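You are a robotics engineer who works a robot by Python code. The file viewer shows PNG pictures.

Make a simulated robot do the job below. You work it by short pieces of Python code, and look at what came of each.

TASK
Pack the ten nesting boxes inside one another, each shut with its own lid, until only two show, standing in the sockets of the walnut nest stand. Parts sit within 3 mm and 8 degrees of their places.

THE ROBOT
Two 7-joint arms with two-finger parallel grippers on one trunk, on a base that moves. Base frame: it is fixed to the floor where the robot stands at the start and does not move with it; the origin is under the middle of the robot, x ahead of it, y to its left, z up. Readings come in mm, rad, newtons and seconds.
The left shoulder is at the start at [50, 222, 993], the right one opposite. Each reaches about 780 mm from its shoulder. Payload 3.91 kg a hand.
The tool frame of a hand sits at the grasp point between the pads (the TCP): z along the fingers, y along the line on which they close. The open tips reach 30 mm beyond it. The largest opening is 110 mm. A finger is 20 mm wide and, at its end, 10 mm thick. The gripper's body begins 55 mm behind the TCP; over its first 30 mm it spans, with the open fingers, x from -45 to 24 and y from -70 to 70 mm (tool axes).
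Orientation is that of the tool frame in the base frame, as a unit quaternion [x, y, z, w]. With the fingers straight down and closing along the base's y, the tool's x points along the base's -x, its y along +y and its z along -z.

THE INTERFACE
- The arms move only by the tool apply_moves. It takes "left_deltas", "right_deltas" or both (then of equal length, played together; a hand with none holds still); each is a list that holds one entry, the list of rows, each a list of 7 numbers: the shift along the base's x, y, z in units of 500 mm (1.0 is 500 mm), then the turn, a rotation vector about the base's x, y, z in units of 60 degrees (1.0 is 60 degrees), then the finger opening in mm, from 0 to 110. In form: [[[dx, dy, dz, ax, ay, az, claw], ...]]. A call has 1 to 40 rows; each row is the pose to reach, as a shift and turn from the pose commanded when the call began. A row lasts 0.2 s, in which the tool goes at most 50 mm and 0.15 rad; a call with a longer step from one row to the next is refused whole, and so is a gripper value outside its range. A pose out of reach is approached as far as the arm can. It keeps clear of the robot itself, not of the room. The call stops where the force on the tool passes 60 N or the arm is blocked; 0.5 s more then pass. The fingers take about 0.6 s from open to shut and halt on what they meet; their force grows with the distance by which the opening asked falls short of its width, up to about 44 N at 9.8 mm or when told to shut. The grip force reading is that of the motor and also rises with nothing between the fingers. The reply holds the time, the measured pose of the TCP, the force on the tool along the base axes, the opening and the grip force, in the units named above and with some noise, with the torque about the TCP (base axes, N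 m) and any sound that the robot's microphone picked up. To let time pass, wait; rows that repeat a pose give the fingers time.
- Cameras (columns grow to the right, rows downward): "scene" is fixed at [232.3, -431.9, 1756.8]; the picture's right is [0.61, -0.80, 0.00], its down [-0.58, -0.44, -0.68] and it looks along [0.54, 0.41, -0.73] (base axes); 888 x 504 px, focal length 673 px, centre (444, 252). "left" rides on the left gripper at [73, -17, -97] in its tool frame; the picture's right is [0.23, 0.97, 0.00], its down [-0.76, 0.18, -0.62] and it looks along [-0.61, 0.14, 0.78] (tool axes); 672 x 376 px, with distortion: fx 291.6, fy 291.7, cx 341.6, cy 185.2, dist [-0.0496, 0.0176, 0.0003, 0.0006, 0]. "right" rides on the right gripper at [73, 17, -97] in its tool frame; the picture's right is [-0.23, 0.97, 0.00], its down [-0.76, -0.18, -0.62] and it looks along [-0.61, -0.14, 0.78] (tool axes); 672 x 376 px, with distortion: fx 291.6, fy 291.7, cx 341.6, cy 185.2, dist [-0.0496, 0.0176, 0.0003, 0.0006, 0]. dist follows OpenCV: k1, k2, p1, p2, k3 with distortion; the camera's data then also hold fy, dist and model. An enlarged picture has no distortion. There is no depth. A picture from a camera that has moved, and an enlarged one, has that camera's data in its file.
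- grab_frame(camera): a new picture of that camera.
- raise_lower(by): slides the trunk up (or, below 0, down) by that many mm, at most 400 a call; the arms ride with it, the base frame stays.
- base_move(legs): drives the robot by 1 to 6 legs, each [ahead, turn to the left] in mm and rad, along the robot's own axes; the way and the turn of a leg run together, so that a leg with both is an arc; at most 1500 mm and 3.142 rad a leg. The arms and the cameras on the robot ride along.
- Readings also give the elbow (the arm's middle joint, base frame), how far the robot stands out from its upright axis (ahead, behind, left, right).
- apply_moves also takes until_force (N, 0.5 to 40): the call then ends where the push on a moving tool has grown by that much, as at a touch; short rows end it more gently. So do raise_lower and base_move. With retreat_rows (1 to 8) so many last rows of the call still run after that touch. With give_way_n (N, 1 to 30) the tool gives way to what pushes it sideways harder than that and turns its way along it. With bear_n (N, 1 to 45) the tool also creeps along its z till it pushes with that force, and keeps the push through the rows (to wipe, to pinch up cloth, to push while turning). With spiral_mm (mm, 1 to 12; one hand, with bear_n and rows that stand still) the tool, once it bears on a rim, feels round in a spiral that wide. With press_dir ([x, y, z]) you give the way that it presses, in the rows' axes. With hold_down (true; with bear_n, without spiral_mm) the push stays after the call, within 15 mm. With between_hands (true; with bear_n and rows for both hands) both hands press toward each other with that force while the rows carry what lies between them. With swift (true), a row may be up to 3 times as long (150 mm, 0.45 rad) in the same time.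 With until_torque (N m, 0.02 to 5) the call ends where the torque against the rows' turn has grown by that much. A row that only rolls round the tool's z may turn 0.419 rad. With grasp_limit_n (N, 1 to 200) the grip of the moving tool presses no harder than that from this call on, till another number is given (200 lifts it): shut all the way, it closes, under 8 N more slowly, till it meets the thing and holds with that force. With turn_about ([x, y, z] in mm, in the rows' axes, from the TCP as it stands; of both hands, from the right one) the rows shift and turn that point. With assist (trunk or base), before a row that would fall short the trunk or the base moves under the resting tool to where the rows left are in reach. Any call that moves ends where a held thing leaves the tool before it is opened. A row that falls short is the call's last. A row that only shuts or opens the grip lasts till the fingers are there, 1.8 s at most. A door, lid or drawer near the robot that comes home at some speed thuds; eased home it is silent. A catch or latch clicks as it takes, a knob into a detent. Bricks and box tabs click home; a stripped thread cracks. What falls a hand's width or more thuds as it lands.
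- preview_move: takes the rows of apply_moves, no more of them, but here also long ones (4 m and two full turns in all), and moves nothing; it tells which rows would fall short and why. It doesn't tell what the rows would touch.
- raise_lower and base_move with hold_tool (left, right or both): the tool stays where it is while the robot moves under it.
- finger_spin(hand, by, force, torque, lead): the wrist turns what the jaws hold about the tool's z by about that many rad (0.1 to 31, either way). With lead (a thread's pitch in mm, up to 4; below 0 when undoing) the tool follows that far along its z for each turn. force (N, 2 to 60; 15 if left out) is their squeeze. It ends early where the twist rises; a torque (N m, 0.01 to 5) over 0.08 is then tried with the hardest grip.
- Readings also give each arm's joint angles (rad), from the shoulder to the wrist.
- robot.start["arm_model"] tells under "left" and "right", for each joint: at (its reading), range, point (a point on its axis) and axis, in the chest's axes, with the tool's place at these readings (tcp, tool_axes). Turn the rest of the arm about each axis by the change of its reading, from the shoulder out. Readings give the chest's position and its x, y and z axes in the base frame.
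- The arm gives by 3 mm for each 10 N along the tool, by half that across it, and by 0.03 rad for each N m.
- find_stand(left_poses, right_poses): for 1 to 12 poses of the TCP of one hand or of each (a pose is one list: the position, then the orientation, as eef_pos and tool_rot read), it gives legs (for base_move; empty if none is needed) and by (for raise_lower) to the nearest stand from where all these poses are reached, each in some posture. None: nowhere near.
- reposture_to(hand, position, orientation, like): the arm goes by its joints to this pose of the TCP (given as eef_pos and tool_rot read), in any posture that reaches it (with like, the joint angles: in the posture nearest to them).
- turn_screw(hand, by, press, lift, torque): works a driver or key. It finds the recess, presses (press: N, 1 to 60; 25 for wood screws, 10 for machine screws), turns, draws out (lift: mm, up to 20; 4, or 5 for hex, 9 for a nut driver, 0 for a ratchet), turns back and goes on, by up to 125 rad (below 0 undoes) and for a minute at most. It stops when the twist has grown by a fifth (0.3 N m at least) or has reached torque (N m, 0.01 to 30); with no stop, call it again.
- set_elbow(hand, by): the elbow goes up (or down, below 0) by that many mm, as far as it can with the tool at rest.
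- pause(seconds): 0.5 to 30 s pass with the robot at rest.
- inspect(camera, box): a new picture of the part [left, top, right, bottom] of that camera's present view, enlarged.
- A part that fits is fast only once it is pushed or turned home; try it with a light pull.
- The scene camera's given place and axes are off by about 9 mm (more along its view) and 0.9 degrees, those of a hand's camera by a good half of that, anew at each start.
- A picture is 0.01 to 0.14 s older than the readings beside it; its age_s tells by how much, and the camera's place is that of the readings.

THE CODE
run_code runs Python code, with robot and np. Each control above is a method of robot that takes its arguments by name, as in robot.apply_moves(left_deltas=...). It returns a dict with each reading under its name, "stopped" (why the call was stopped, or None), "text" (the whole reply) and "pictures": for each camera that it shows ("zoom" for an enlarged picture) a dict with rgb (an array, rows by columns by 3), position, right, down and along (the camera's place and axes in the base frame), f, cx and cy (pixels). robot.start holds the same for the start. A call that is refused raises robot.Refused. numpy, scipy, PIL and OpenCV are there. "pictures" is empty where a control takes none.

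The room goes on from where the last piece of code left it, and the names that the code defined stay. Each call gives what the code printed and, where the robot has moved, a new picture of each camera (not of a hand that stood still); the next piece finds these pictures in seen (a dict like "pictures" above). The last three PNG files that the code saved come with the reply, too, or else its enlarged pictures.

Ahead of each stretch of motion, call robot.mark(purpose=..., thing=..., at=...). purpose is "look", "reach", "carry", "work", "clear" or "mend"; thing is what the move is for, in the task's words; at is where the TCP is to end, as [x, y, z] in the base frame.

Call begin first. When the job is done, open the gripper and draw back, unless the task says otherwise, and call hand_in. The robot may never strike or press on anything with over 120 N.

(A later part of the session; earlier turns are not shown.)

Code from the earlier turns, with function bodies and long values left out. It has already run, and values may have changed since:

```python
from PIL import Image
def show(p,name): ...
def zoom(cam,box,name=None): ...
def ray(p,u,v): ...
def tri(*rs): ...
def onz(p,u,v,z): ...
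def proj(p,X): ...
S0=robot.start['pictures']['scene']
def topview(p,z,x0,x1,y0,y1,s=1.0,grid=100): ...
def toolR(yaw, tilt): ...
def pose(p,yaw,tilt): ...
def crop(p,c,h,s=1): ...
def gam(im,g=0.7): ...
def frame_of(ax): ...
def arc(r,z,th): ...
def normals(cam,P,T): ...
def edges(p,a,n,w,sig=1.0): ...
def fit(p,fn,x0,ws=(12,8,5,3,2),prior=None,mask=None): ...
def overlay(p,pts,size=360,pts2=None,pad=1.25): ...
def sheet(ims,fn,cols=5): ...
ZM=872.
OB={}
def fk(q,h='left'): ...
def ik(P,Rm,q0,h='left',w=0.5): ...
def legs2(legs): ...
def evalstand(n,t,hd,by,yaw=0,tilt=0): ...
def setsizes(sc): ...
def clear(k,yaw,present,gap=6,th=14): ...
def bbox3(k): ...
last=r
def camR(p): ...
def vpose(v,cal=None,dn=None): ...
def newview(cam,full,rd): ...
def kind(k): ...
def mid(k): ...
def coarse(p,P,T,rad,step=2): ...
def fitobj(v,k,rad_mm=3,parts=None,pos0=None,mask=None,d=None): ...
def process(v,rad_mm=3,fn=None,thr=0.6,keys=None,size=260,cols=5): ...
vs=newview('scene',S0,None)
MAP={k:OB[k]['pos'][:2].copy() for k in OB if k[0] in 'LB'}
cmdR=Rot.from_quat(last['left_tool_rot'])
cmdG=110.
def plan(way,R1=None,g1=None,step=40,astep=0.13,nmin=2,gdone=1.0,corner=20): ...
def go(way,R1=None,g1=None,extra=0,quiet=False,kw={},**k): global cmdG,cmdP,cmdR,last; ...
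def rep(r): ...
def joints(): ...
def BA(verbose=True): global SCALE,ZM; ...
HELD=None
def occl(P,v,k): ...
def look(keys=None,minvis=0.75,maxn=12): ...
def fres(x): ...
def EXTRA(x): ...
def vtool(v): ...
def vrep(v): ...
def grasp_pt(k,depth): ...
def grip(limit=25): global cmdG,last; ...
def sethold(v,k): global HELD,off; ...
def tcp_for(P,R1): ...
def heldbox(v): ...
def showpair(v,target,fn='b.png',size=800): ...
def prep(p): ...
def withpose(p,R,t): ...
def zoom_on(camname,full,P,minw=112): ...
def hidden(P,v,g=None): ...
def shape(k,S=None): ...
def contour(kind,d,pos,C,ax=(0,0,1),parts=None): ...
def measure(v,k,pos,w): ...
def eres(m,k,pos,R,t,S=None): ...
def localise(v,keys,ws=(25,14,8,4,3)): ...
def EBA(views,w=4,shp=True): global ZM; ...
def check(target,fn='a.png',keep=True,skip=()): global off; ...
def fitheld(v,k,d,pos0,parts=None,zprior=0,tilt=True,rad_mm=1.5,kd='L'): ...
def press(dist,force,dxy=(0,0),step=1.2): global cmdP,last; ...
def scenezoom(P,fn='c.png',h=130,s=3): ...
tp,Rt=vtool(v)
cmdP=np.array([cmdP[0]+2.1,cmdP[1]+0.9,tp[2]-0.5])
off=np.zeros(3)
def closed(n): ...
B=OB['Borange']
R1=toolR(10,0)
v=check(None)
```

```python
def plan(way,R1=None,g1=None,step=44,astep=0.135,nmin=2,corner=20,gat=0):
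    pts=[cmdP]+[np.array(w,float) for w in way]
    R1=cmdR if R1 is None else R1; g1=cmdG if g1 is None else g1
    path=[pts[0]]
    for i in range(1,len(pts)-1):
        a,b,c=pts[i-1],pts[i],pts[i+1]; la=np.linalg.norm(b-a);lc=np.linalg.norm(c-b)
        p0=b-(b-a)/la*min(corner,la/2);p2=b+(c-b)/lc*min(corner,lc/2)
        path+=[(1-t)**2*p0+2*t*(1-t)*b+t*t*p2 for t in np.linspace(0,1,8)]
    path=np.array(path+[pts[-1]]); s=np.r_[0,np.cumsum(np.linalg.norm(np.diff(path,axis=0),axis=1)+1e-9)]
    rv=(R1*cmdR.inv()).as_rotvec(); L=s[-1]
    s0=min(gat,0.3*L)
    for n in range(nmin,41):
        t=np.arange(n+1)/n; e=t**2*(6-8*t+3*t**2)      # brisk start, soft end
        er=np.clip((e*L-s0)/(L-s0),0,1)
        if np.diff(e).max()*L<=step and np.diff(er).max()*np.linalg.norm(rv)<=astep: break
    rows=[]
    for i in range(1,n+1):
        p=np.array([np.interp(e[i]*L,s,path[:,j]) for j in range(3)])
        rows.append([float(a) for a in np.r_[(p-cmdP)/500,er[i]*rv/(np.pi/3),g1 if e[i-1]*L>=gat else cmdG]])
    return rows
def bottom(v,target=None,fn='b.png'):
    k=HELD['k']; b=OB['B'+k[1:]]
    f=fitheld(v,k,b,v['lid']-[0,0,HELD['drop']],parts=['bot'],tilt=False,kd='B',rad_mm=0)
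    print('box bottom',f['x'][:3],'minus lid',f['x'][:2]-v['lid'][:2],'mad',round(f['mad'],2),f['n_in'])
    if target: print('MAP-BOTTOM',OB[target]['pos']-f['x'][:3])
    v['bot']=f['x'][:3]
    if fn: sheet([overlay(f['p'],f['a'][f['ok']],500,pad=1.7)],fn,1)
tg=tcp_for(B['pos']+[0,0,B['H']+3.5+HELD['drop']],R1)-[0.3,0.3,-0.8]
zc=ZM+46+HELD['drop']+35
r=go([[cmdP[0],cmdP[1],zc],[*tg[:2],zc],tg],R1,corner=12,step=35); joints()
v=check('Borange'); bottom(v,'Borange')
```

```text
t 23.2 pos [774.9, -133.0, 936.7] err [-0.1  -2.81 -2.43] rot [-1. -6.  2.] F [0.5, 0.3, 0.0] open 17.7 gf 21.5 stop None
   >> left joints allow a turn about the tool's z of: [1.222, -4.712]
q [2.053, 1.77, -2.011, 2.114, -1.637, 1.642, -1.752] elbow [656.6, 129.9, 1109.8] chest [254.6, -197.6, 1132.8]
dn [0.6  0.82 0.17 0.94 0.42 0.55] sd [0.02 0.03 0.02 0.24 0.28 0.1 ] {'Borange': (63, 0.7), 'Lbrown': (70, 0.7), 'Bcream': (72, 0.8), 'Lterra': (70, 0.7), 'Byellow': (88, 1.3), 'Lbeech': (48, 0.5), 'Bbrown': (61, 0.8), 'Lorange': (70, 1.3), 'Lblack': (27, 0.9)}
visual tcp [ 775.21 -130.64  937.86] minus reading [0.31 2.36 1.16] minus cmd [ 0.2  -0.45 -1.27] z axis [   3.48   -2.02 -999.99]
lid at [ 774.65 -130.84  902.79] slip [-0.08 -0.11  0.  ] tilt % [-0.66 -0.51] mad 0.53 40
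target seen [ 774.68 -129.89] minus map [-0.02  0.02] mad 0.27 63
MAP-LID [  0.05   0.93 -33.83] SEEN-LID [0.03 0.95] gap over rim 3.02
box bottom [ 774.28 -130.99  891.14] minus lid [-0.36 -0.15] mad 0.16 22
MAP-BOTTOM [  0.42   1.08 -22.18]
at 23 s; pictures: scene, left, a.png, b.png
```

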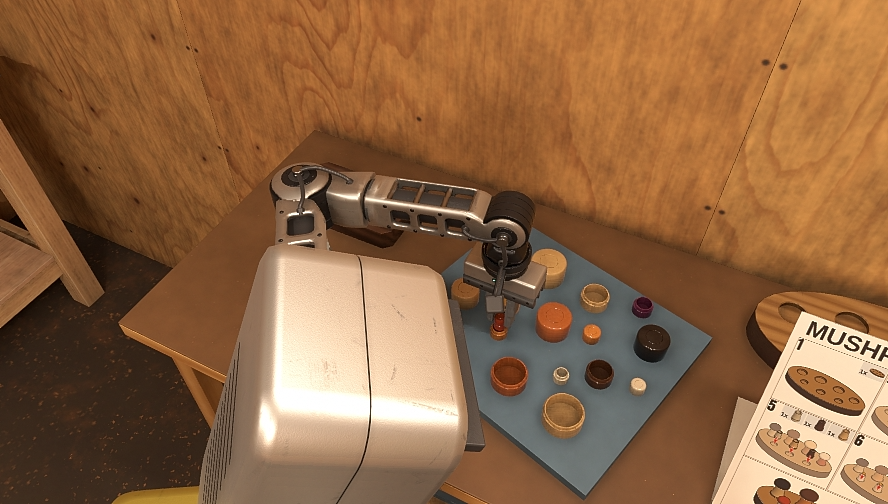

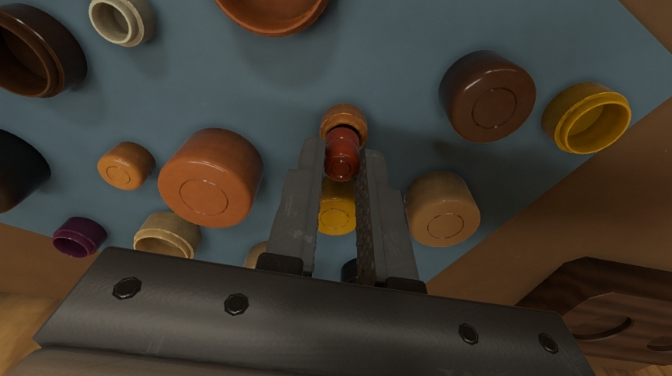

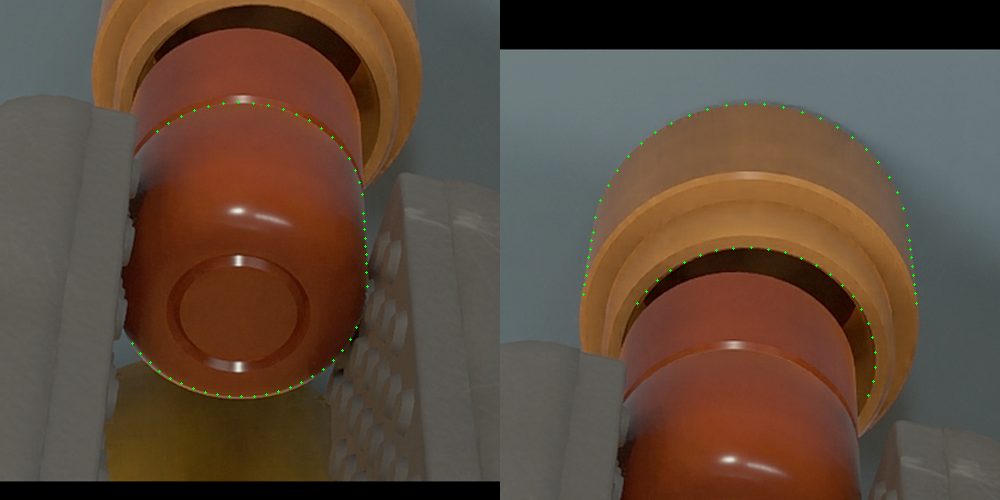

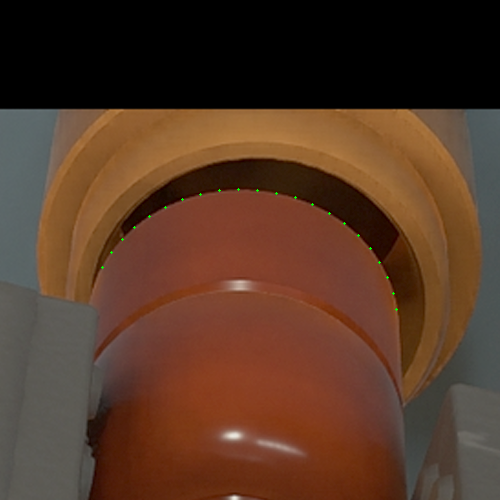

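```python
def press(dist,force,dxy=(0,0),step=1.2,first=None):
    global last,cmdP
    zs=[] if first is None else list(first)
    z0=zs[-1] if zs else 0
    n=int(np.ceil((dist-z0)/step)); zs+=[z0+(dist-z0)*(i+1)/n for i in range(n)]
    rows=[[float(dxy[0]/500),float(dxy[1]/500),float(-z/500),0,0,0,cmdG] for z in zs]
    r=robot.apply_moves(left_deltas=[rows],until_force=force); last=r
    cmdP=cmdP+[dxy[0],dxy[1],-dist]
    if r['stopped'] is not None: cmdP[2]=r['left_eef_pos'][2]+0.8
    rep(r); return r
press(19.0,3,(0.25,0.9),step=3,first=[0.5,1.5])
v=check('Borange',keep=False,skip=['Borange']); print('box bottom over mat',v['lid'][2]-HELD['drop']-ZM)
```

```text
t 25.2 pos [774.6, -130.8, 918.2] err [-0.65 -1.51 -1.93] rot [-1. -6.  2.] F [0.5, -0.4, 1.1] open 17.7 gf 21.3 stop None
   >> left joints allow a turn about the tool's z of: [1.222, -4.712]
dn [-0.36 -0.24  0.18 -0.28  0.93 -0.51] sd [0.02 0.03 0.02 0.29 0.3  0.13] {'Lbrown': (70, 1.0), 'Bcream': (73, 0.9), 'Lterra': (56, 0.8), 'Byellow': (88, 1.1), 'Lbeech': (47, 0.7), 'Bbrown': (36, 1.7), 'Lorange': (70, 1.2)}
visual tcp [ 775.29 -129.21  919.29] minus reading [0.69 1.59 1.09] minus cmd [ 0.03  0.08 -0.84] z axis [   4.6    -2.77 -999.99]
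lid at [ 774.92 -129.25  884.22] slip [0.07 0.08 0.  ] tilt % [-15.81  -8.56] mad 1.0 28
target seen [ 775.19 -129.76] minus map [0.49 0.16] mad 0.19 40
MAP-LID [ -0.22  -0.66 -15.26] SEEN-LID [ 0.27 -0.51] gap over rim -15.55
box bottom over mat 3.608421096281404
at 25 s; pictures: scene, left, a.png
```

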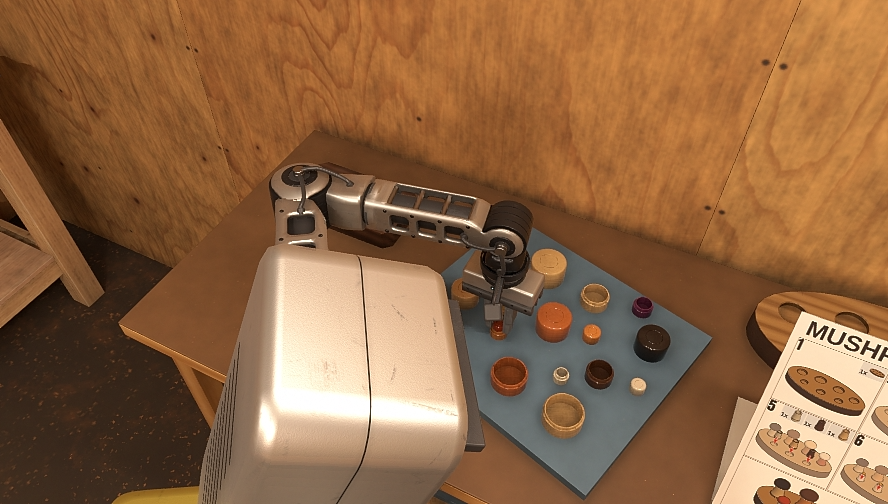

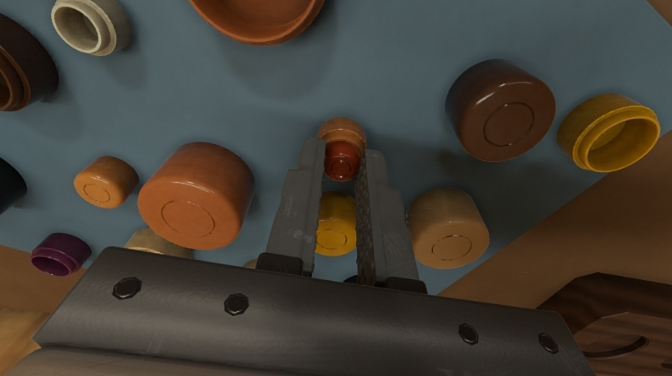

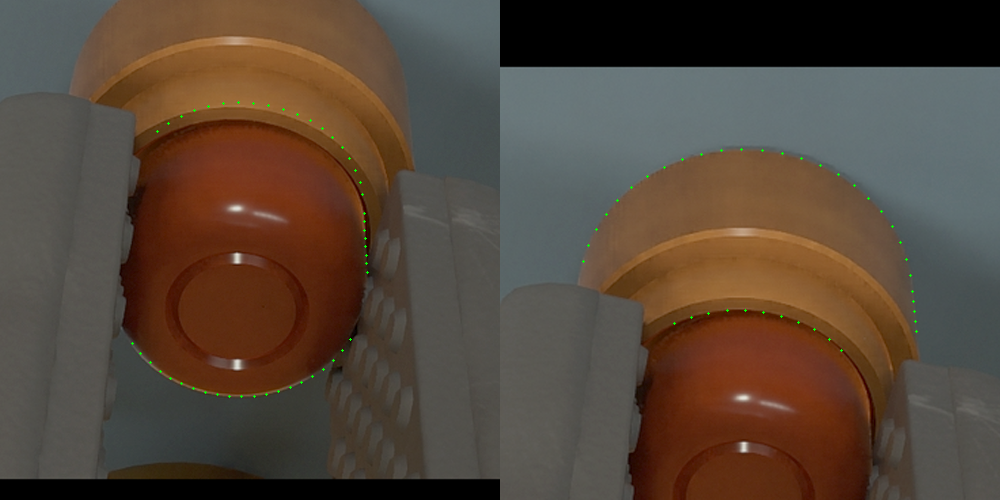

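```python
def pres(): return [k for k in OB if k[0] in 'LB' and not OB[k].get('gone')]
print([(y,round(clear('Lorange',y,pres(),gap=5,th=15))) for y in range(-60,61,10)])
nid=[0]
def moved(k,xy):
    nid[0]+=1; i=k+str(nid[0]); OB[k]['id']=i; MAP[i]=np.array(xy,float); OB[k]['pos']=np.r_[xy,ZM]
def release(g,outer,thing):
    global HELD
    robot.mark(purpose='clear',thing=thing,at=[float(a) for a in cmdP+[0,0,40]])
    if outer[0]=='B': OB[outer]['Htot']=3+HELD['drop']+HELD['H']; OB[outer]['inner']=HELD['k']
    HELD=None
    return go([cmdP.copy()],None,g,nmin=1)
def reach(k,depth,yaw,g,zc=55,tilt=0,thing=None,bias=(0,0,0),preview=False):
    R1=toolR(yaw,tilt); tip=OB[k]['pos']+[0,0,OB[k]['H']-depth]; tg=tip-R1.apply([0,0,30])
    z=ZM+zc+30; way=[[cmdP[0],cmdP[1],max(z,cmdP[2])],[*(tg-bias)[:2],z],tg-bias]
    if preview: print(robot.preview_move(left_deltas=[plan(way,R1,g,corner=15,step=40,gat=20)])['text']); return
    robot.mark(purpose='reach',thing=thing or k[1:]+' lid',at=[float(a) for a in tg])
    r=go(way,R1,g,corner=15,step=40,gat=20); joints(); return r
moved('Borange',v['tgt'])
reach('Lorange',13,-25,37,preview=True)
```

```text
[(-60, 15), (-50, 14), (-40, 15), (-30, 11), (-20, 5), (-10, 1), (0, -1), (10, 0), (20, 1), (30, 0), (40, -1), (50, 1), (60, 5)]
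every row is in reach
at 25 s; pictures: scene
```

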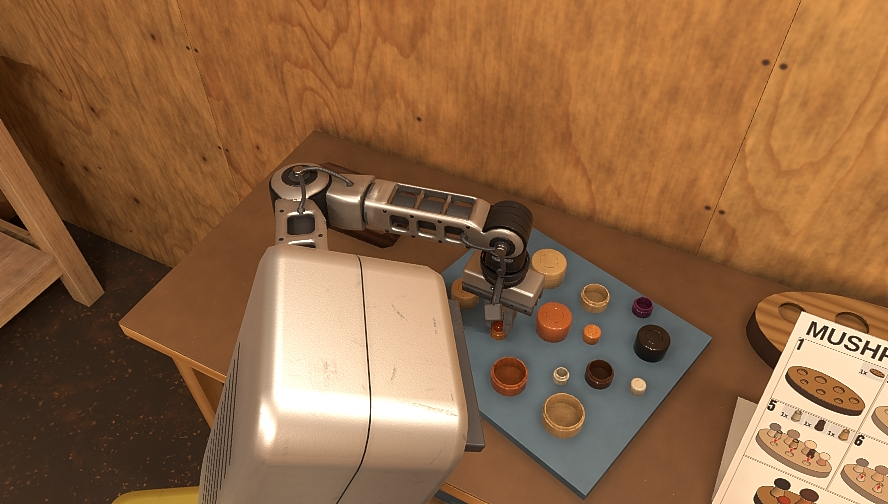

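```python
def plan(way,R1=None,g1=None,step=44,astep=0.135,nmin=2,corner=20,gat=0):
    pts=[cmdP]+[np.array(w,float) for w in way]
    pts=[pts[0]]+[b for a,b in zip(pts[:-2],pts[1:-1]) if np.linalg.norm(b-a)>1e-3]+[pts[-1]]
    R1=cmdR if R1 is None else R1; g1=cmdG if g1 is None else g1
    path=[pts[0]]
    for i in range(1,len(pts)-1):
        a,b,c=pts[i-1],pts[i],pts[i+1]; la=np.linalg.norm(b-a);lc=np.linalg.norm(c-b)
        p0=b-(b-a)/la*min(corner,la/2);p2=b+(c-b)/lc*min(corner,lc/2)
        path+=[(1-t)**2*p0+2*t*(1-t)*b+t*t*p2 for t in np.linspace(0,1,8)]
    path=np.array(path+[pts[-1]]); s=np.r_[0,np.cumsum(np.linalg.norm(np.diff(path,axis=0),axis=1)+1e-9)]
    rv=(R1*cmdR.inv()).as_rotvec(); L=s[-1]
    s0=min(gat,0.3*L)
    for n in range(nmin,41):
        t=np.arange(n+1)/n; e=t**2*(6-8*t+3*t**2)
        er=np.clip((e*L-s0*0.6)/(L-1.6*s0),0,1)
        if np.diff(e).max()*L<=step and np.diff(er).max()*np.linalg.norm(rv)<=astep: break
    rows=[]
    for i in range(1,n+1):
        p=np.array([np.interp(e[i]*L,s,path[:,j]) for j in range(3)])
        rows.append([float(a) for a in np.r_[(p-cmdP)/500,er[i]*rv/(np.pi/3),g1 if e[i-1]*L>=gat else cmdG]])
    return rows
release(30,'Borange','shut red box')
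reach('Lorange',13,-28,38,bias=np.array([0,0,-0.9]))
v=check('Lorange')
```

```text
t 25.9 pos [776.0, -129.7, 917.7] err [ 0.75 -0.41 -2.43] rot [-1. -6.  2.] F [0.9, -0.1, 0.4] open 29.7 gf 0.1 stop None
   >> left_mean force: [-0.21, 0.08, 0.28]
   >> right_mean force: [-0.17, -0.12, 0.26]
   >> left joints allow a turn about the tool's z of: [1.222, -4.712]
t 28.3 pos [856.9, -253.8, 905.9] err [ 0.24 -2.03 -0.75] rot [-3.  3. -0.] F [0.1, 0.1, -0.1] open 37.4 gf 0.0 stop None
   >> left joints allow a turn about the tool's z of: [0.524, -5.411]
q [1.883, 1.211, -2.094, 1.602, -1.463, 1.337, -2.428] elbow [737.8, 1.9, 1161.3] chest [254.6, -197.1, 1130.8]
dn [-0.19  0.61 -0.23  0.26 -0.83 -0.62] sd [0.02 0.02 0.02 0.37 0.67 0.19] {'Lorange': (70, 0.8), 'Lterra': (70, 0.6), 'Bbrown': (87, 1.1), 'Lcream': (70, 1.5), 'Loak': (63, 0.8)}
visual tcp [ 856.97 -252.    906.31] minus reading [0.07 1.8  0.41] minus cmd [ 0.31 -0.23 -0.34] z axis [   -2.17    -2.02 -1000.  ]
target seen [ 856.64 -251.84] minus map [-0.03 -0.07] mad 0.34 70
TARGET-TCP [-0.34  0.16] tips over mat 7.35
at 28 s; pictures: scene, left, a.png
```

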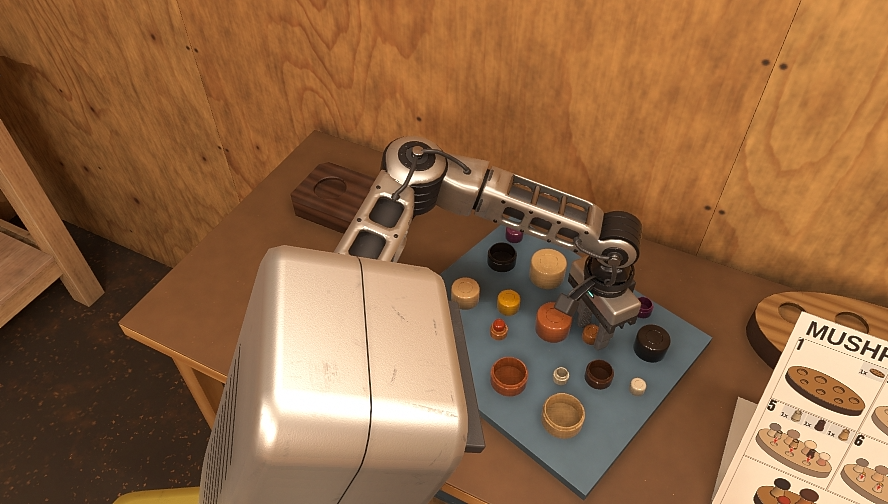

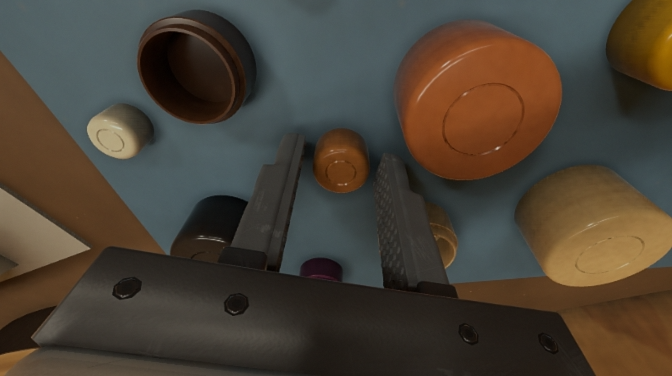

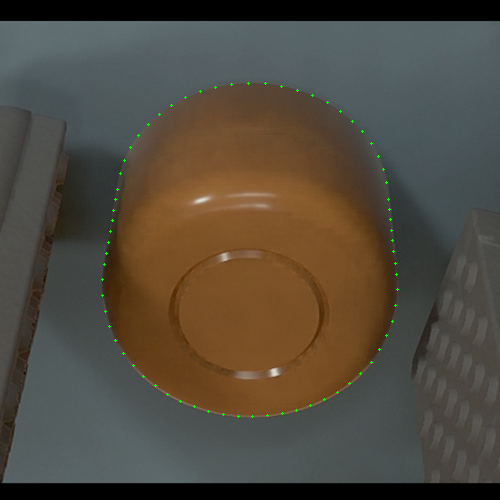

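```python
def take(k,limit=28):
    grip(limit)
    v=look(keys=[k],minvis=0.3,maxn=9); localise(v,[j for j in v['z'] if j!=k]); vrep(v); return sethold(v,k)
def carry(P,yaw,zc,thing,endP,bias=(0.2,-0.3,-1.0),tilt=0,corner=12):
    # P: where the lid's lower edge is to hover; zc: height of the load's lowest point over the mat on the way
    R1=toolR(yaw,tilt); tg=tcp_for(P,R1)-bias; z=tcp_for([0,0,ZM+zc+HELD['drop']],R1)[2]; z=max(z,tg[2]+6)
    robot.mark(purpose='carry',thing=thing,at=[float(a) for a in tcp_for(endP,R1)])
    r=go([[cmdP[0],cmdP[1],z],[*tg[:2],z],tg],R1,corner=corner,step=38,gat=25); joints(); return r
def lid_over(n,yaw,zc=50,**k):
    B=OB['B'+n]
    carry(B['pos']+[0,0,B.get('Htot',B['H'])+4],yaw,zc,n+' lid onto the '+n+' box',B['pos']+[0,0,B['Hs']],**k)
take('Lorange')
lid_over('orange',0)
v=check('Borange')
```

```text
t 29.3 pos [858.2, -253.7, 905.5] err [ 1.54 -1.93 -1.15] rot [-3.  3.  2.] F [0.1, -0.8, 0.3] open 26.6 gf 24.7 stop None
   >> left_mean force: [-0.08, -0.11, 0.11]
   >> right_mean force: [0.23, -0.07, 0.09]
   >> left joints allow a turn about the tool's z of: [0.524, -5.411]
dn [ 0.91  1.01 -0.64  1.47 -2.19 -1.41] sd [0.02 0.02 0.02 0.37 0.63 0.19] {'Lterra': (70, 0.4), 'Bbrown': (88, 0.9), 'Lcream': (70, 1.5), 'Bbeech': (30, 0.9), 'Loak': (63, 0.9)}
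visual tcp [ 857.42 -252.56  906.16] minus reading [-0.78  1.14  0.66] minus cmd [ 0.75 -0.79 -0.49] z axis [   -1.6     -2.27 -1000.  ]
held Lorange in tool [ 0.87  0.18 37.2 ] moved [ 0.01 -0.31  0.  ] tilt fit [ 2.98 -0.29] mad 0.45 47
t 31.5 pos [775.5, -130.4, 938.4] err [-0.36 -0.77 -1.69] rot [-2. -4.  0.] F [1.1, -0.2, 0.0] open 26.6 gf 24.8 stop None
   >> left joints allow a turn about the tool's z of: [1.047, -4.887]
q [2.107, 1.778, -2.049, 2.115, -1.641, 1.663, -1.934] elbow [656.4, 130.3, 1100.7] chest [253.7, -198.1, 1132.2]
dn [-0.71  0.47 -0.64  0.13  0.92  0.91] sd [0.02 0.03 0.02 0.22 0.34 0.1 ] {'Borange': (54, 0.5), 'Bterra': (34, 0.3), 'Lbrown': (70, 0.7), 'Bcream': (88, 0.7), 'Byellow': (88, 1.2), 'Lyellow': (27, 0.6), 'Lterra': (45, 0.4), 'Lbeech': (56, 0.6), 'Bbrown': (81, 0.8)}
visual tcp [ 774.62 -129.38  939.14] minus reading [-0.88  1.02  0.74] minus cmd [-1.24  0.25 -0.95] z axis [    1.52    -0.44 -1000.  ]
lid at [ 773.65 -129.34  901.94] slip [-0.16 -0.12  0.  ] tilt % [2.56 0.35] mad 0.52 39
target seen [ 775.19 -129.75] minus map [-0.  0.] mad 0.23 51
MAP-LID [  1.54  -0.42 -32.98] SEEN-LID [ 1.54 -0.41] gap over rim 13.82
at 32 s; pictures: scene, left, a.png
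```

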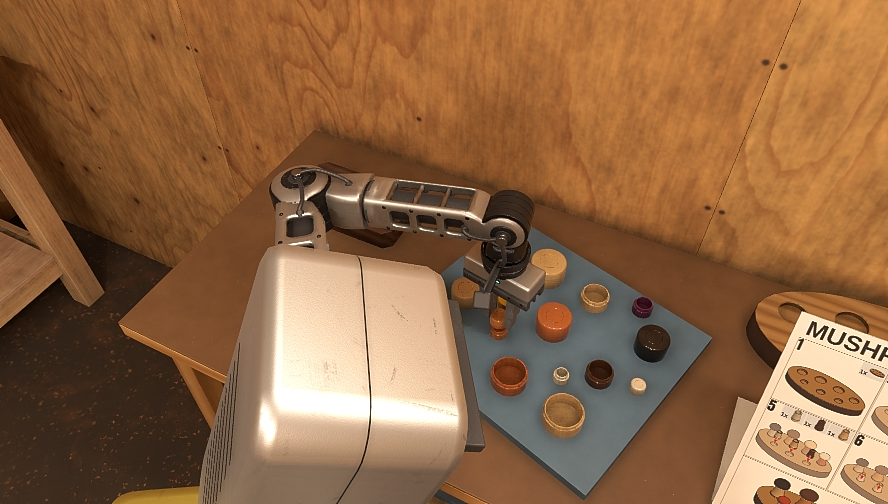

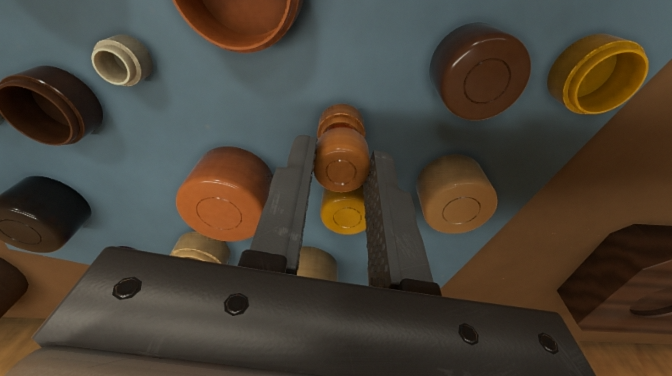

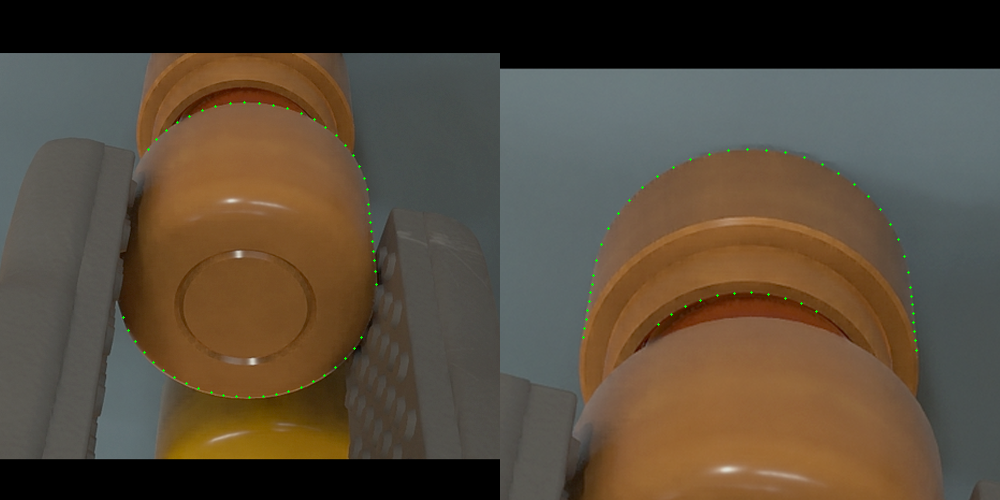

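```python
def lower(v,target,gain=0.6,gap=1.8):
    d=(v['tgt']-v['lid'][:2])*gain; dz=v['lid'][2]-ZM-OB[target]['H']-gap
    return go([cmdP+[d[0],d[1],-2.5],cmdP+[d[0],d[1],-dz]],nmin=5,corner=1.5,step=8)
lower(v,'Borange',0.55)
v=check('Borange')
```

```text
t 32.8 pos [778.5, -132.9, 925.4] err [ 1.8  -3.04 -2.66] rot [ 0. -4.  0.] F [0.0, -0.3, -0.4] open 26.6 gf 25.2 stop None
   >> left joints allow a turn about the tool's z of: [1.047, -4.887]
dn [0.12 0.55 0.38 0.58 1.23 0.54] sd [0.02 0.02 0.02 0.22 0.37 0.11] {'Borange': (35, 0.3), 'Bterra': (35, 0.5), 'Lbrown': (69, 0.7), 'Bcream': (88, 0.6), 'Byellow': (80, 1.2), 'Lyellow': (29, 0.5), 'Lterra': (33, 0.5), 'Lbeech': (58, 0.5), 'Bbrown': (65, 0.8)}
visual tcp [ 776.72 -130.72  926.81] minus reading [-1.78  2.18  1.41] minus cmd [ 0.02 -0.86 -1.26] z axis [    1.94    -0.14 -1000.  ]
lid at [ 775.77 -130.63  889.61] slip [-0.15 -0.09  0.  ] tilt % [3.48 0.95] mad 0.62 39
target seen [ 775.21 -129.76] minus map [ 0.02 -0.  ] mad 0.14 37
MAP-LID [ -0.58   0.88 -20.65] SEEN-LID [-0.57  0.87] gap over rim 1.5
at 33 s; pictures: scene, left, a.png
```

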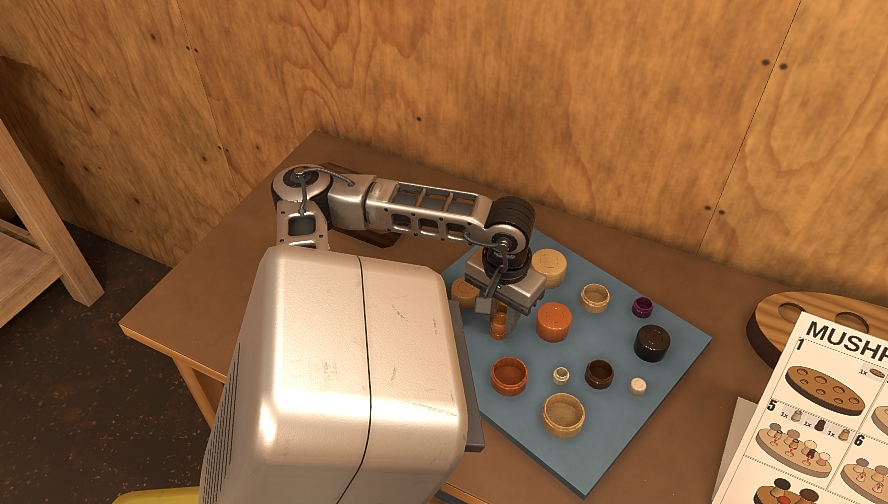

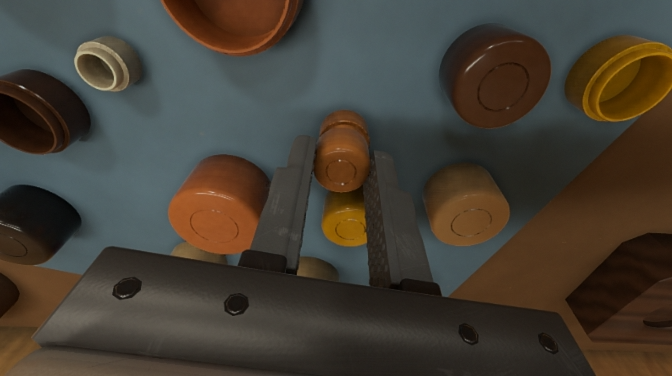

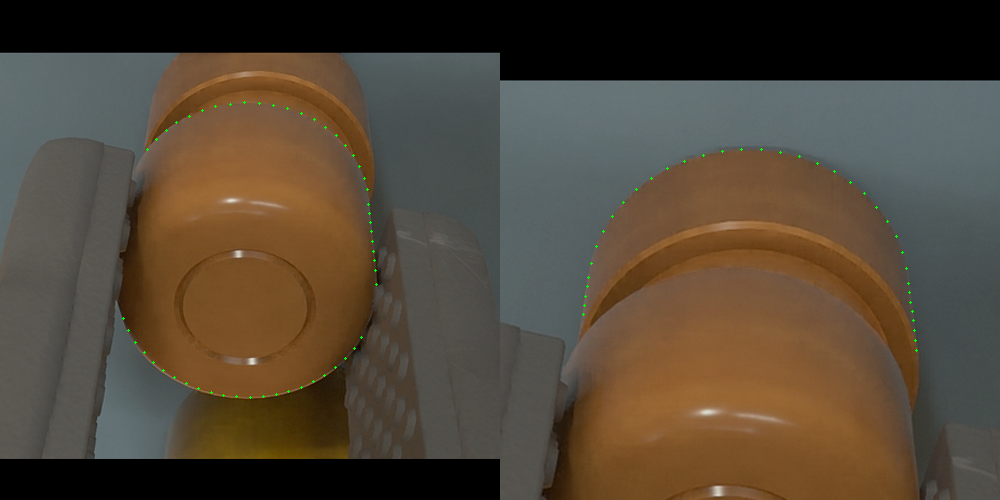

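```python
def trim(v,target,tol=0.45,gain=0.85,tries=2):
    for i in range(tries):
        d=v['tgt']-v['lid'][:2]
        if np.linalg.norm(d)<=tol: break
        gap=v['lid'][2]-ZM-OB[target]['H']
        go([cmdP+[d[0]*gain,d[1]*gain,-max(0,gap-1.3)]],nmin=2); v=check(target)
    return v,np.linalg.norm(v['tgt']-v['lid'][:2])
def home(v,n,force=20):
    target='B'+n; gap=v['lid'][2]-ZM-OB[target]['H']; d=(v['tgt']-v['lid'][:2])*0.6
    robot.mark(purpose='work',thing=n+' lid, pressed home on its box',at=[float(a) for a in cmdP-[0,0,gap+5]])
    r=press(gap+5+13,force,d,step=1.5,first=[0.8])
    v=check(target,keep=False,skip=[target]); showpair(v,target,size=600); return v,r
v,e=trim(v,'Borange',tries=1)
if e<0.5: v,r=home(v,'orange')
```

```text
t 33.7 pos [775.6, -130.9, 926.1] err [-0.62 -1.78 -1.77] rot [-2. -4.  0.] F [-0.7, 0.4, -0.6] open 26.6 gf 25.4 stop None
   >> left joints allow a turn about the tool's z of: [1.047, -4.887]
dn [-1.25 -0.24 -0.3   0.33  1.46 -0.66] sd [0.02 0.02 0.02 0.21 0.37 0.1 ] {'Borange': (36, 0.3), 'Bterra': (35, 0.5), 'Lbrown': (70, 1.0), 'Bcream': (88, 0.7), 'Byellow': (84, 1.3), 'Lyellow': (31, 0.7), 'Lterra': (34, 0.6), 'Lbeech': (56, 0.6), 'Bbrown': (65, 0.7)}
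visual tcp [ 776.12 -129.54  926.82] minus reading [0.52 1.36 0.72] minus cmd [-0.1  -0.42 -1.05] z axis [    1.64    -0.58 -1000.  ]
lid at [ 775.21 -129.45  889.62] slip [-0.1  -0.07  0.  ] tilt % [3.13 1.12] mad 0.8 38
target seen [ 775.19 -129.76] minus map [-0.   -0.01] mad 0.14 35
MAP-LID [ -0.02  -0.31 -20.66] SEEN-LID [-0.02 -0.31] gap over rim 1.5
t 37.1 pos [777.3, -132.5, 916.3] err [ 1.09 -3.19 -0.8 ] rot [ 0. -6.  0.] F [1.3, 0.2, 4.3] open 26.6 gf 25.5 stop stopped in row 14 (left hand): the force on the tool changed by as much as was asked; the commanded pose now lies on the row's line, as far along as the tool got
   >> left joints allow a turn about the tool's z of: [1.047, -4.887]
   >> heard: snap
   >> stopped in row 14 (left hand): the force on the tool changed by as much as was asked; the commanded pose now lies on the row's line, as far along as the tool got
dn [ 0.25 -0.81  0.31  1.74  0.6   0.38] sd [0.02 0.03 0.02 0.23 0.36 0.12] {'Bterra': (35, 0.4), 'Lbrown': (69, 0.9), 'Bcream': (88, 0.8), 'Byellow': (68, 1.3), 'Lyellow': (36, 0.7), 'Lterra': (29, 0.5), 'Lbeech': (56, 0.5), 'Bbrown': (55, 0.9)}
visual tcp [ 776.79 -131.1   918.3 ] minus reading [-0.51  1.4   2.  ] minus cmd [ 0.58 -1.79  1.2 ] z axis [   5.1    -0.32 -999.99]
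lid at [ 777.05 -130.54  881.1 ] slip [0.94 0.39 0.  ] tilt % [ 7.34 -1.33] mad 2.23 18
target seen [ 775.51 -131.14] minus map [ 0.32 -1.39] mad 0.05 28
MAP-LID [ -1.86   0.78 -12.14] SEEN-LID [-1.54 -0.61] gap over rim -7.01
at 37 s; pictures: scene, left, a.png, b.png
```

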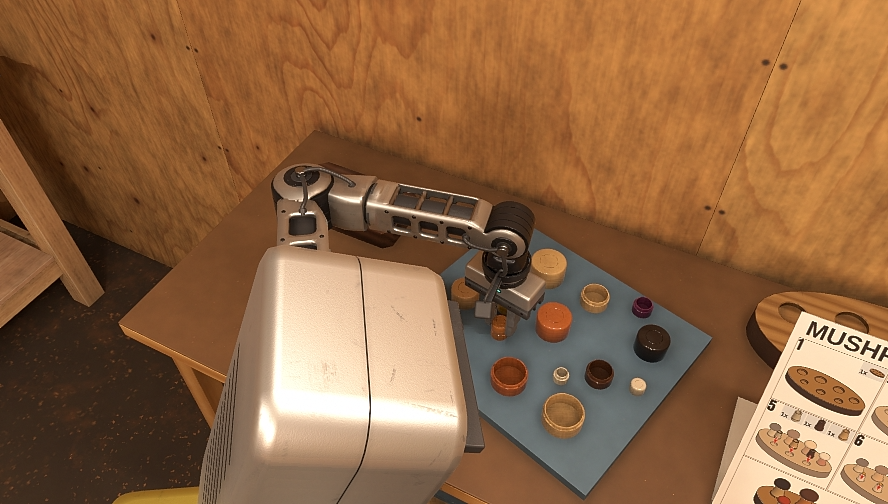

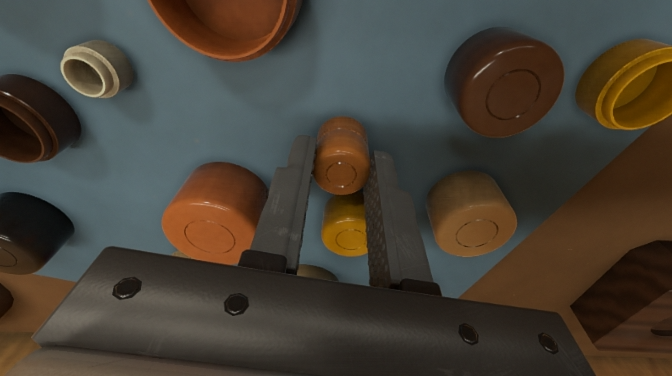

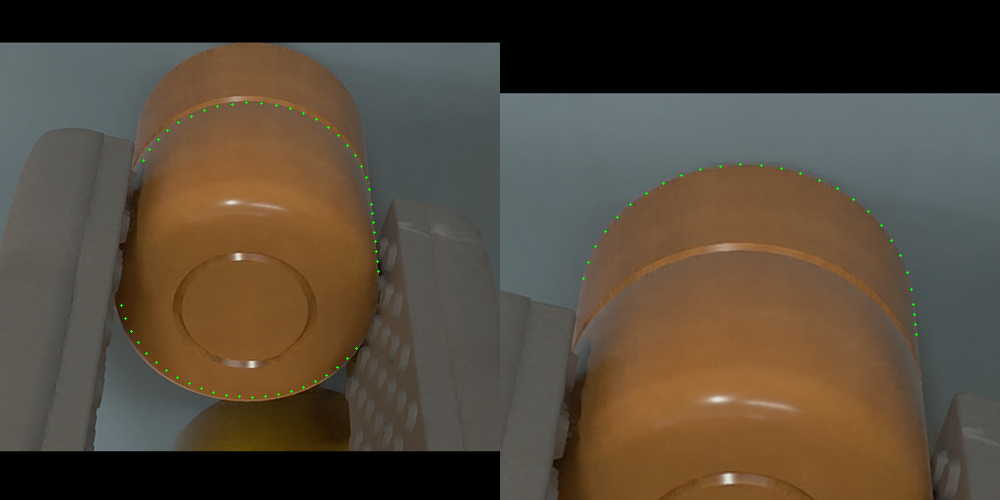

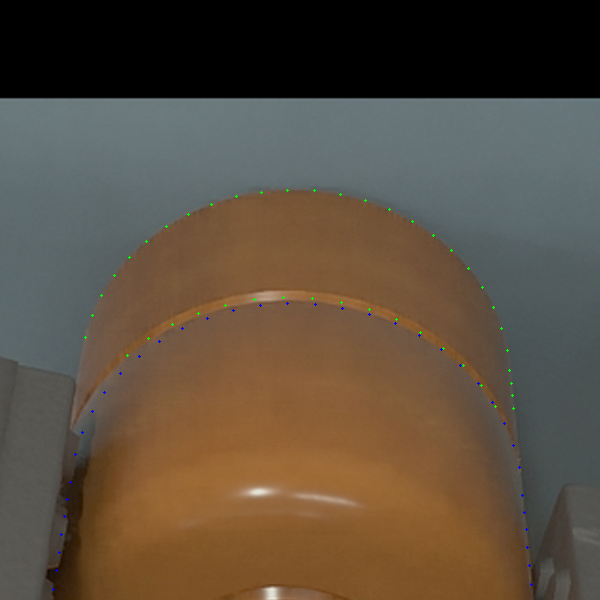

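```python
def closed(v,n):
    global cmdP
    k='L'+n; tp,Rt=vtool(v); Hs=OB['B'+n]['Hs']
    f=fitheld(v,k,OB[k],np.r_[v['tgt'],ZM+Hs],tilt=False,rad_mm=0.8)
    new=Rt.T@(f['x'][:3]-tp); print('lid in tool',HELD['off'],'->',new,'mad',round(f['mad'],2),f['n_in'],'lid-body',f['x'][:2]-v['tgt'])
    HELD['off']=new; HELD['drop']=Hs; OB['B'+n]['gone']=True
    if last['stopped'] is not None: cmdP[2]=tp[2]-0.5
def box_over(n,outer,yaw,zc=46,**k):
    B=OB['B'+outer]
    carry(B['pos']+[0,0,B['H']+3.5+HELD['drop']],yaw,zc,'shut '+n+' box into the '+outer+' box',B['pos']+[0,0,3+HELD['drop']],**k)
closed(v,'orange')
box_over('orange','yellow',10,zc=42)
v=check('Byellow'); bottom(v,'Byellow')
```

```text
lid in tool [ 0.87  0.18 37.2 ] -> [ 0.96  0.16 35.19] mad 0.39 40 lid-body [0.5 0.2]
t 39.1 pos [713.1, -9.3, 942.4] err [ 1.63 -1.14 -2.06] rot [-3. -8. -2.] F [-0.4, -0.4, -0.6] open 26.6 gf 25.3 stop None
   >> left joints allow a turn about the tool's z of: [0.873, -5.061]
q [1.719, 2.285, -1.637, 2.33, -1.614, 1.663, -2.072] elbow [514.9, 201.6, 1106.8] chest [254.7, -197.3, 1134.0]
dn [-0.97  0.95  0.02  0.09  0.35 -0.23] sd [0.04 0.04 0.08 0.53 0.56 0.22] {'Byellow': (67, 0.9), 'Lbrown': (68, 0.5), 'Lbeech': (33, 0.5), 'Lyellow': (65, 0.8), 'Lterra': (34, 1.0)}
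visual tcp [711.88  -8.68 944.01] minus reading [-1.22  0.62  1.61] minus cmd [ 0.41 -0.52 -0.45] z axis [   6.52   -3.28 -999.97]
lid at [711.04  -8.89 908.82] slip [-0.09 -0.09  0.  ] tilt % [1.65 2.05] mad 0.28 52
target seen [710.67  -8.47] minus map [-0.02 -0.01] mad 0.31 63
MAP-LID [ -0.35   0.42 -39.86] SEEN-LID [-0.37  0.42] gap over rim 4.04
box bottom [710.62  -9.17 894.66] minus lid [-0.42 -0.28] mad 0.12 24
MAP-BOTTOM [  0.07   0.71 -25.7 ]
at 39 s; pictures: scene, left, a.png, b.png
```

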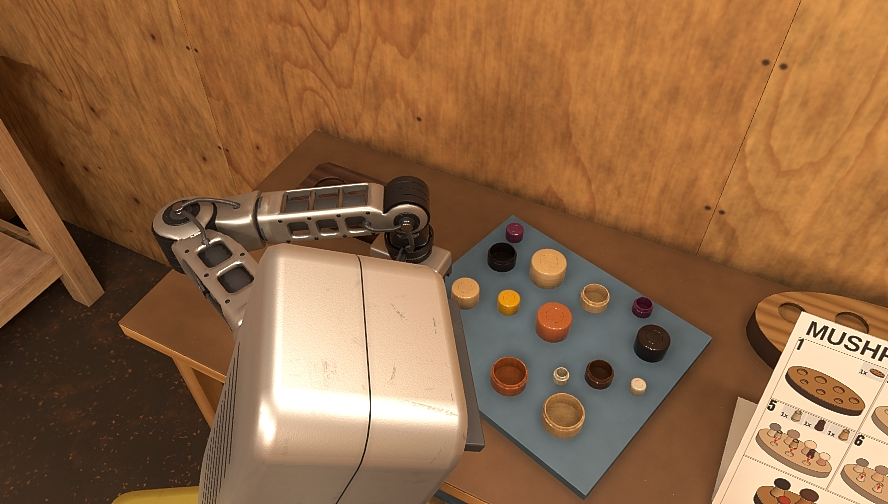

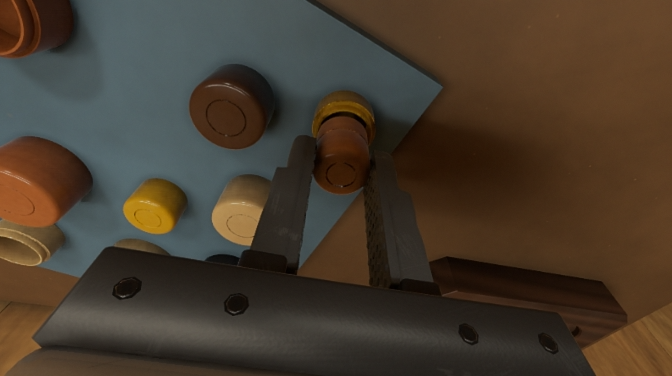

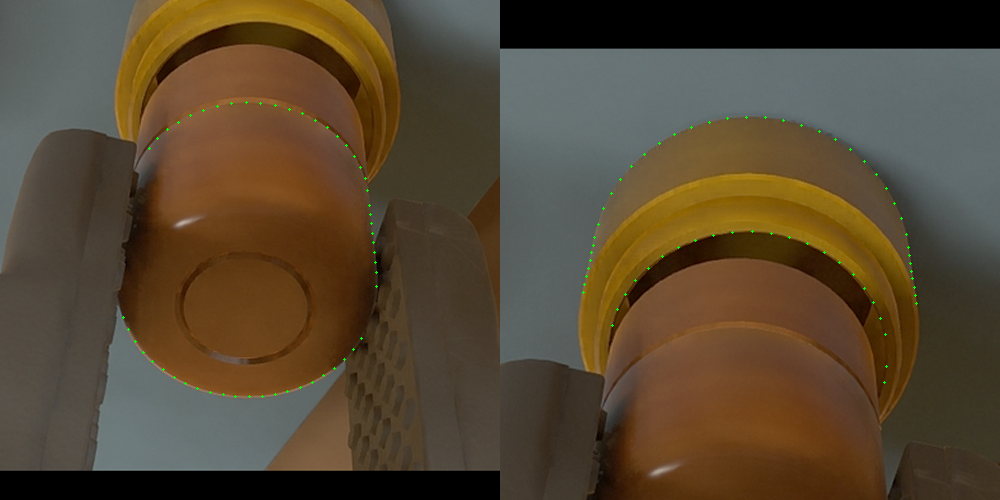

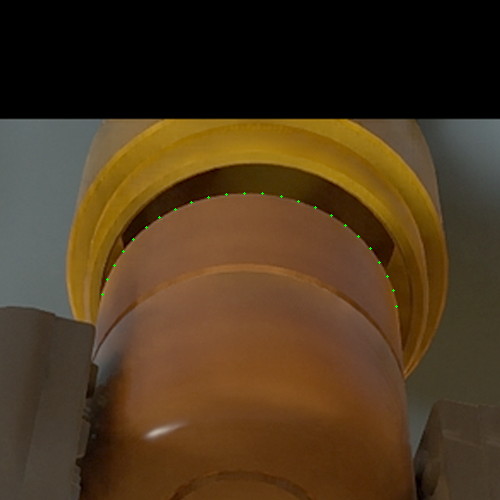

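```python
def insert(v,outer,gain=0.7):
    d=(v['tgt']-(v['bot'][:2]+v['lid'][:2])/2)*gain; dist=v['bot'][2]-ZM-3.0
    r=press(dist+0.2,3,d,step=3.5,first=[0.5,2.0])
    v=check(outer,keep=False,skip=[outer]); v['h']=v['lid'][2]-HELD['drop']-ZM; print('box bottom over mat',v['h'].round(2)); return v
v=insert(v,'Byellow')
```

```text
t 41.1 pos [712.7, -9.0, 922.4] err [ 1.34 -1.23  0.84] rot [-3. -8. -2.] F [0.2, 0.4, 1.9] open 26.6 gf 25.2 stop None
   >> left joints allow a turn about the tool's z of: [0.873, -5.061]
dn [ 0.17  0.52 -0.88  0.18  0.68  0.14] sd [0.07 0.05 0.11 0.63 0.73 0.31] {'Lbrown': (69, 0.5), 'Lbeech': (22, 0.8), 'Lyellow': (36, 0.8), 'Lterra': (22, 0.7)}
visual tcp [711.24  -7.72 921.88] minus reading [-1.46  1.28 -0.52] minus cmd [-0.11  0.05  0.32] z axis [   5.36   -2.2  -999.98]
lid at [710.43  -7.74 886.69] slip [-0.03  0.06  0.  ] tilt % [-18.41 -13.58] mad 0.38 38
target seen [710.2   -8.35] minus map [-0.49  0.12] mad 0.14 49
MAP-LID [  0.27  -0.73 -17.72] SEEN-LID [-0.23 -0.61] gap over rim -18.09
box bottom over mat 3.57
at 41 s; pictures: scene, left, a.png
```

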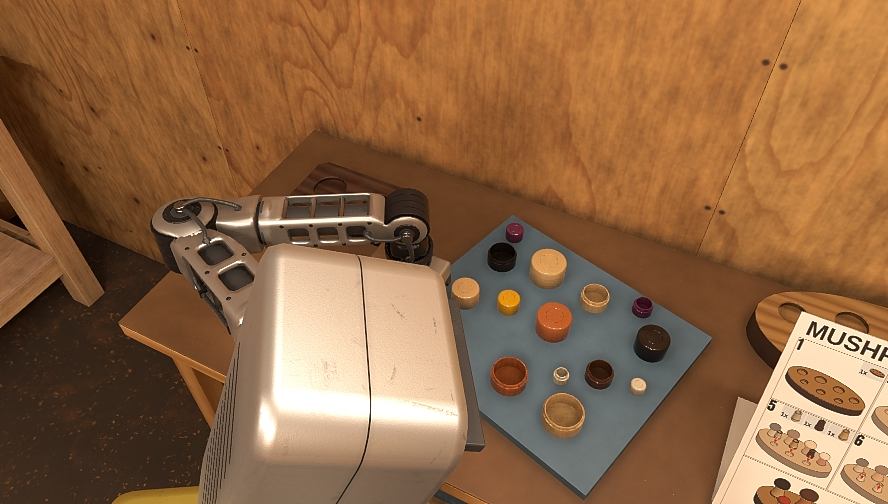

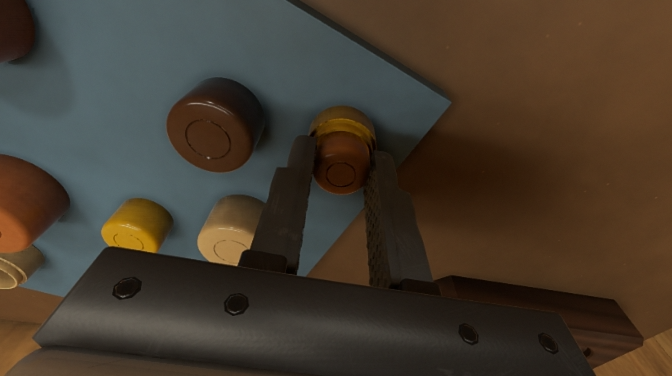

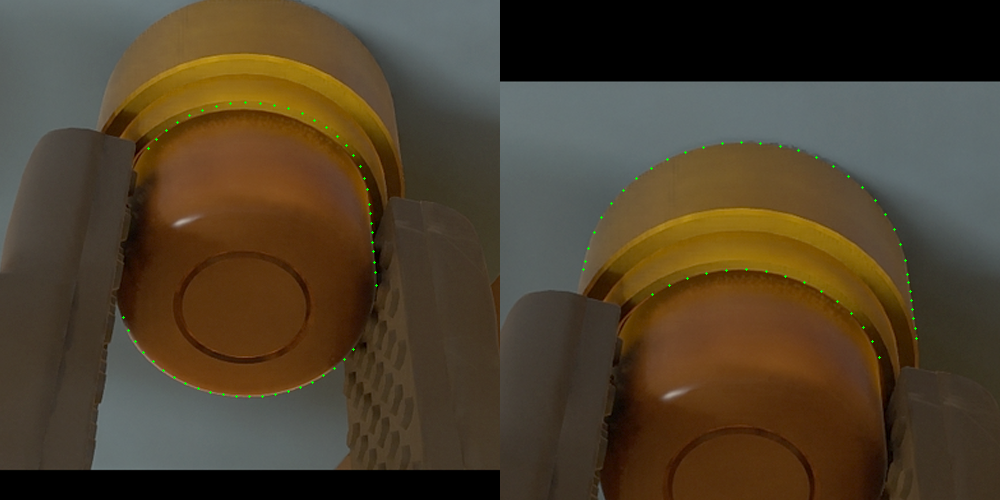

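```python
def insert(v,outer,gain=0.7):
    d=(v['tgt']-(v['bot'][:2]+v['lid'][:2])/2)*gain; dist=v['bot'][2]-ZM-3.6
    r=press(dist+0.6,3,d,step=3.5,first=[0.5,2.0])
    v=check(outer,keep=False,skip=[outer]); v['h']=v['lid'][2]-HELD['drop']-ZM; print('box bottom over mat',v['h'].round(2)); return v
moved('Byellow',v['tgt'])
release(38,'Byellow','shut orange box')
reach('Lyellow',17.5,10,47,bias=np.array([0.2,-0.3,-0.6]))
v=check('Lyellow')
```

```text
t 41.6 pos [711.2, -8.9, 919.9] err [-0.16 -1.13 -1.66] rot [-3. -8. -2.] F [0.0, -1.0, -0.3] open 37.6 gf 0.0 stop None
   >> left_mean force: [-0.29, 0.3, 0.11]
   >> right_mean force: [-0.45, 0.05, -0.04]
   >> left joints allow a turn about the tool's z of: [0.873, -5.061]
t 43.7 pos [829.9, -114.7, 904.3] err [ 0.79 -2.47 -3.05] rot [-2. -4.  4.] F [0.1, -0.5, 0.1] open 46.9 gf 0.0 stop None
   >> left joints allow a turn about the tool's z of: [1.047, -4.887]
q [1.655, 1.698, -1.78, 1.88, -1.621, 1.452, -1.93] elbow [668.3, 120.4, 1130.5] chest [254.9, -197.2, 1134.6]
dn [-0.39  1.35  0.05 -1.17  2.9  -0.27] sd [0.02 0.03 0.03 0.46 0.61 0.22] {'Lyellow': (70, 0.8), 'Lbrown': (24, 0.8), 'Lterra': (70, 0.8), 'Lbeech': (70, 0.9), 'Bbeech': (41, 0.7)}
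visual tcp [ 829.84 -113.39  905.86] minus reading [-0.06  1.31  1.56] minus cmd [ 0.73 -1.16 -1.5 ] z axis [   2.07   -2.5  -999.99]
target seen [ 829.33 -112.47] minus map [0.02 0.07] mad 0.18 70
TARGET-TCP [-0.51  0.93] tips over mat 6.9
at 44 s; pictures: scene, left, a.png
```

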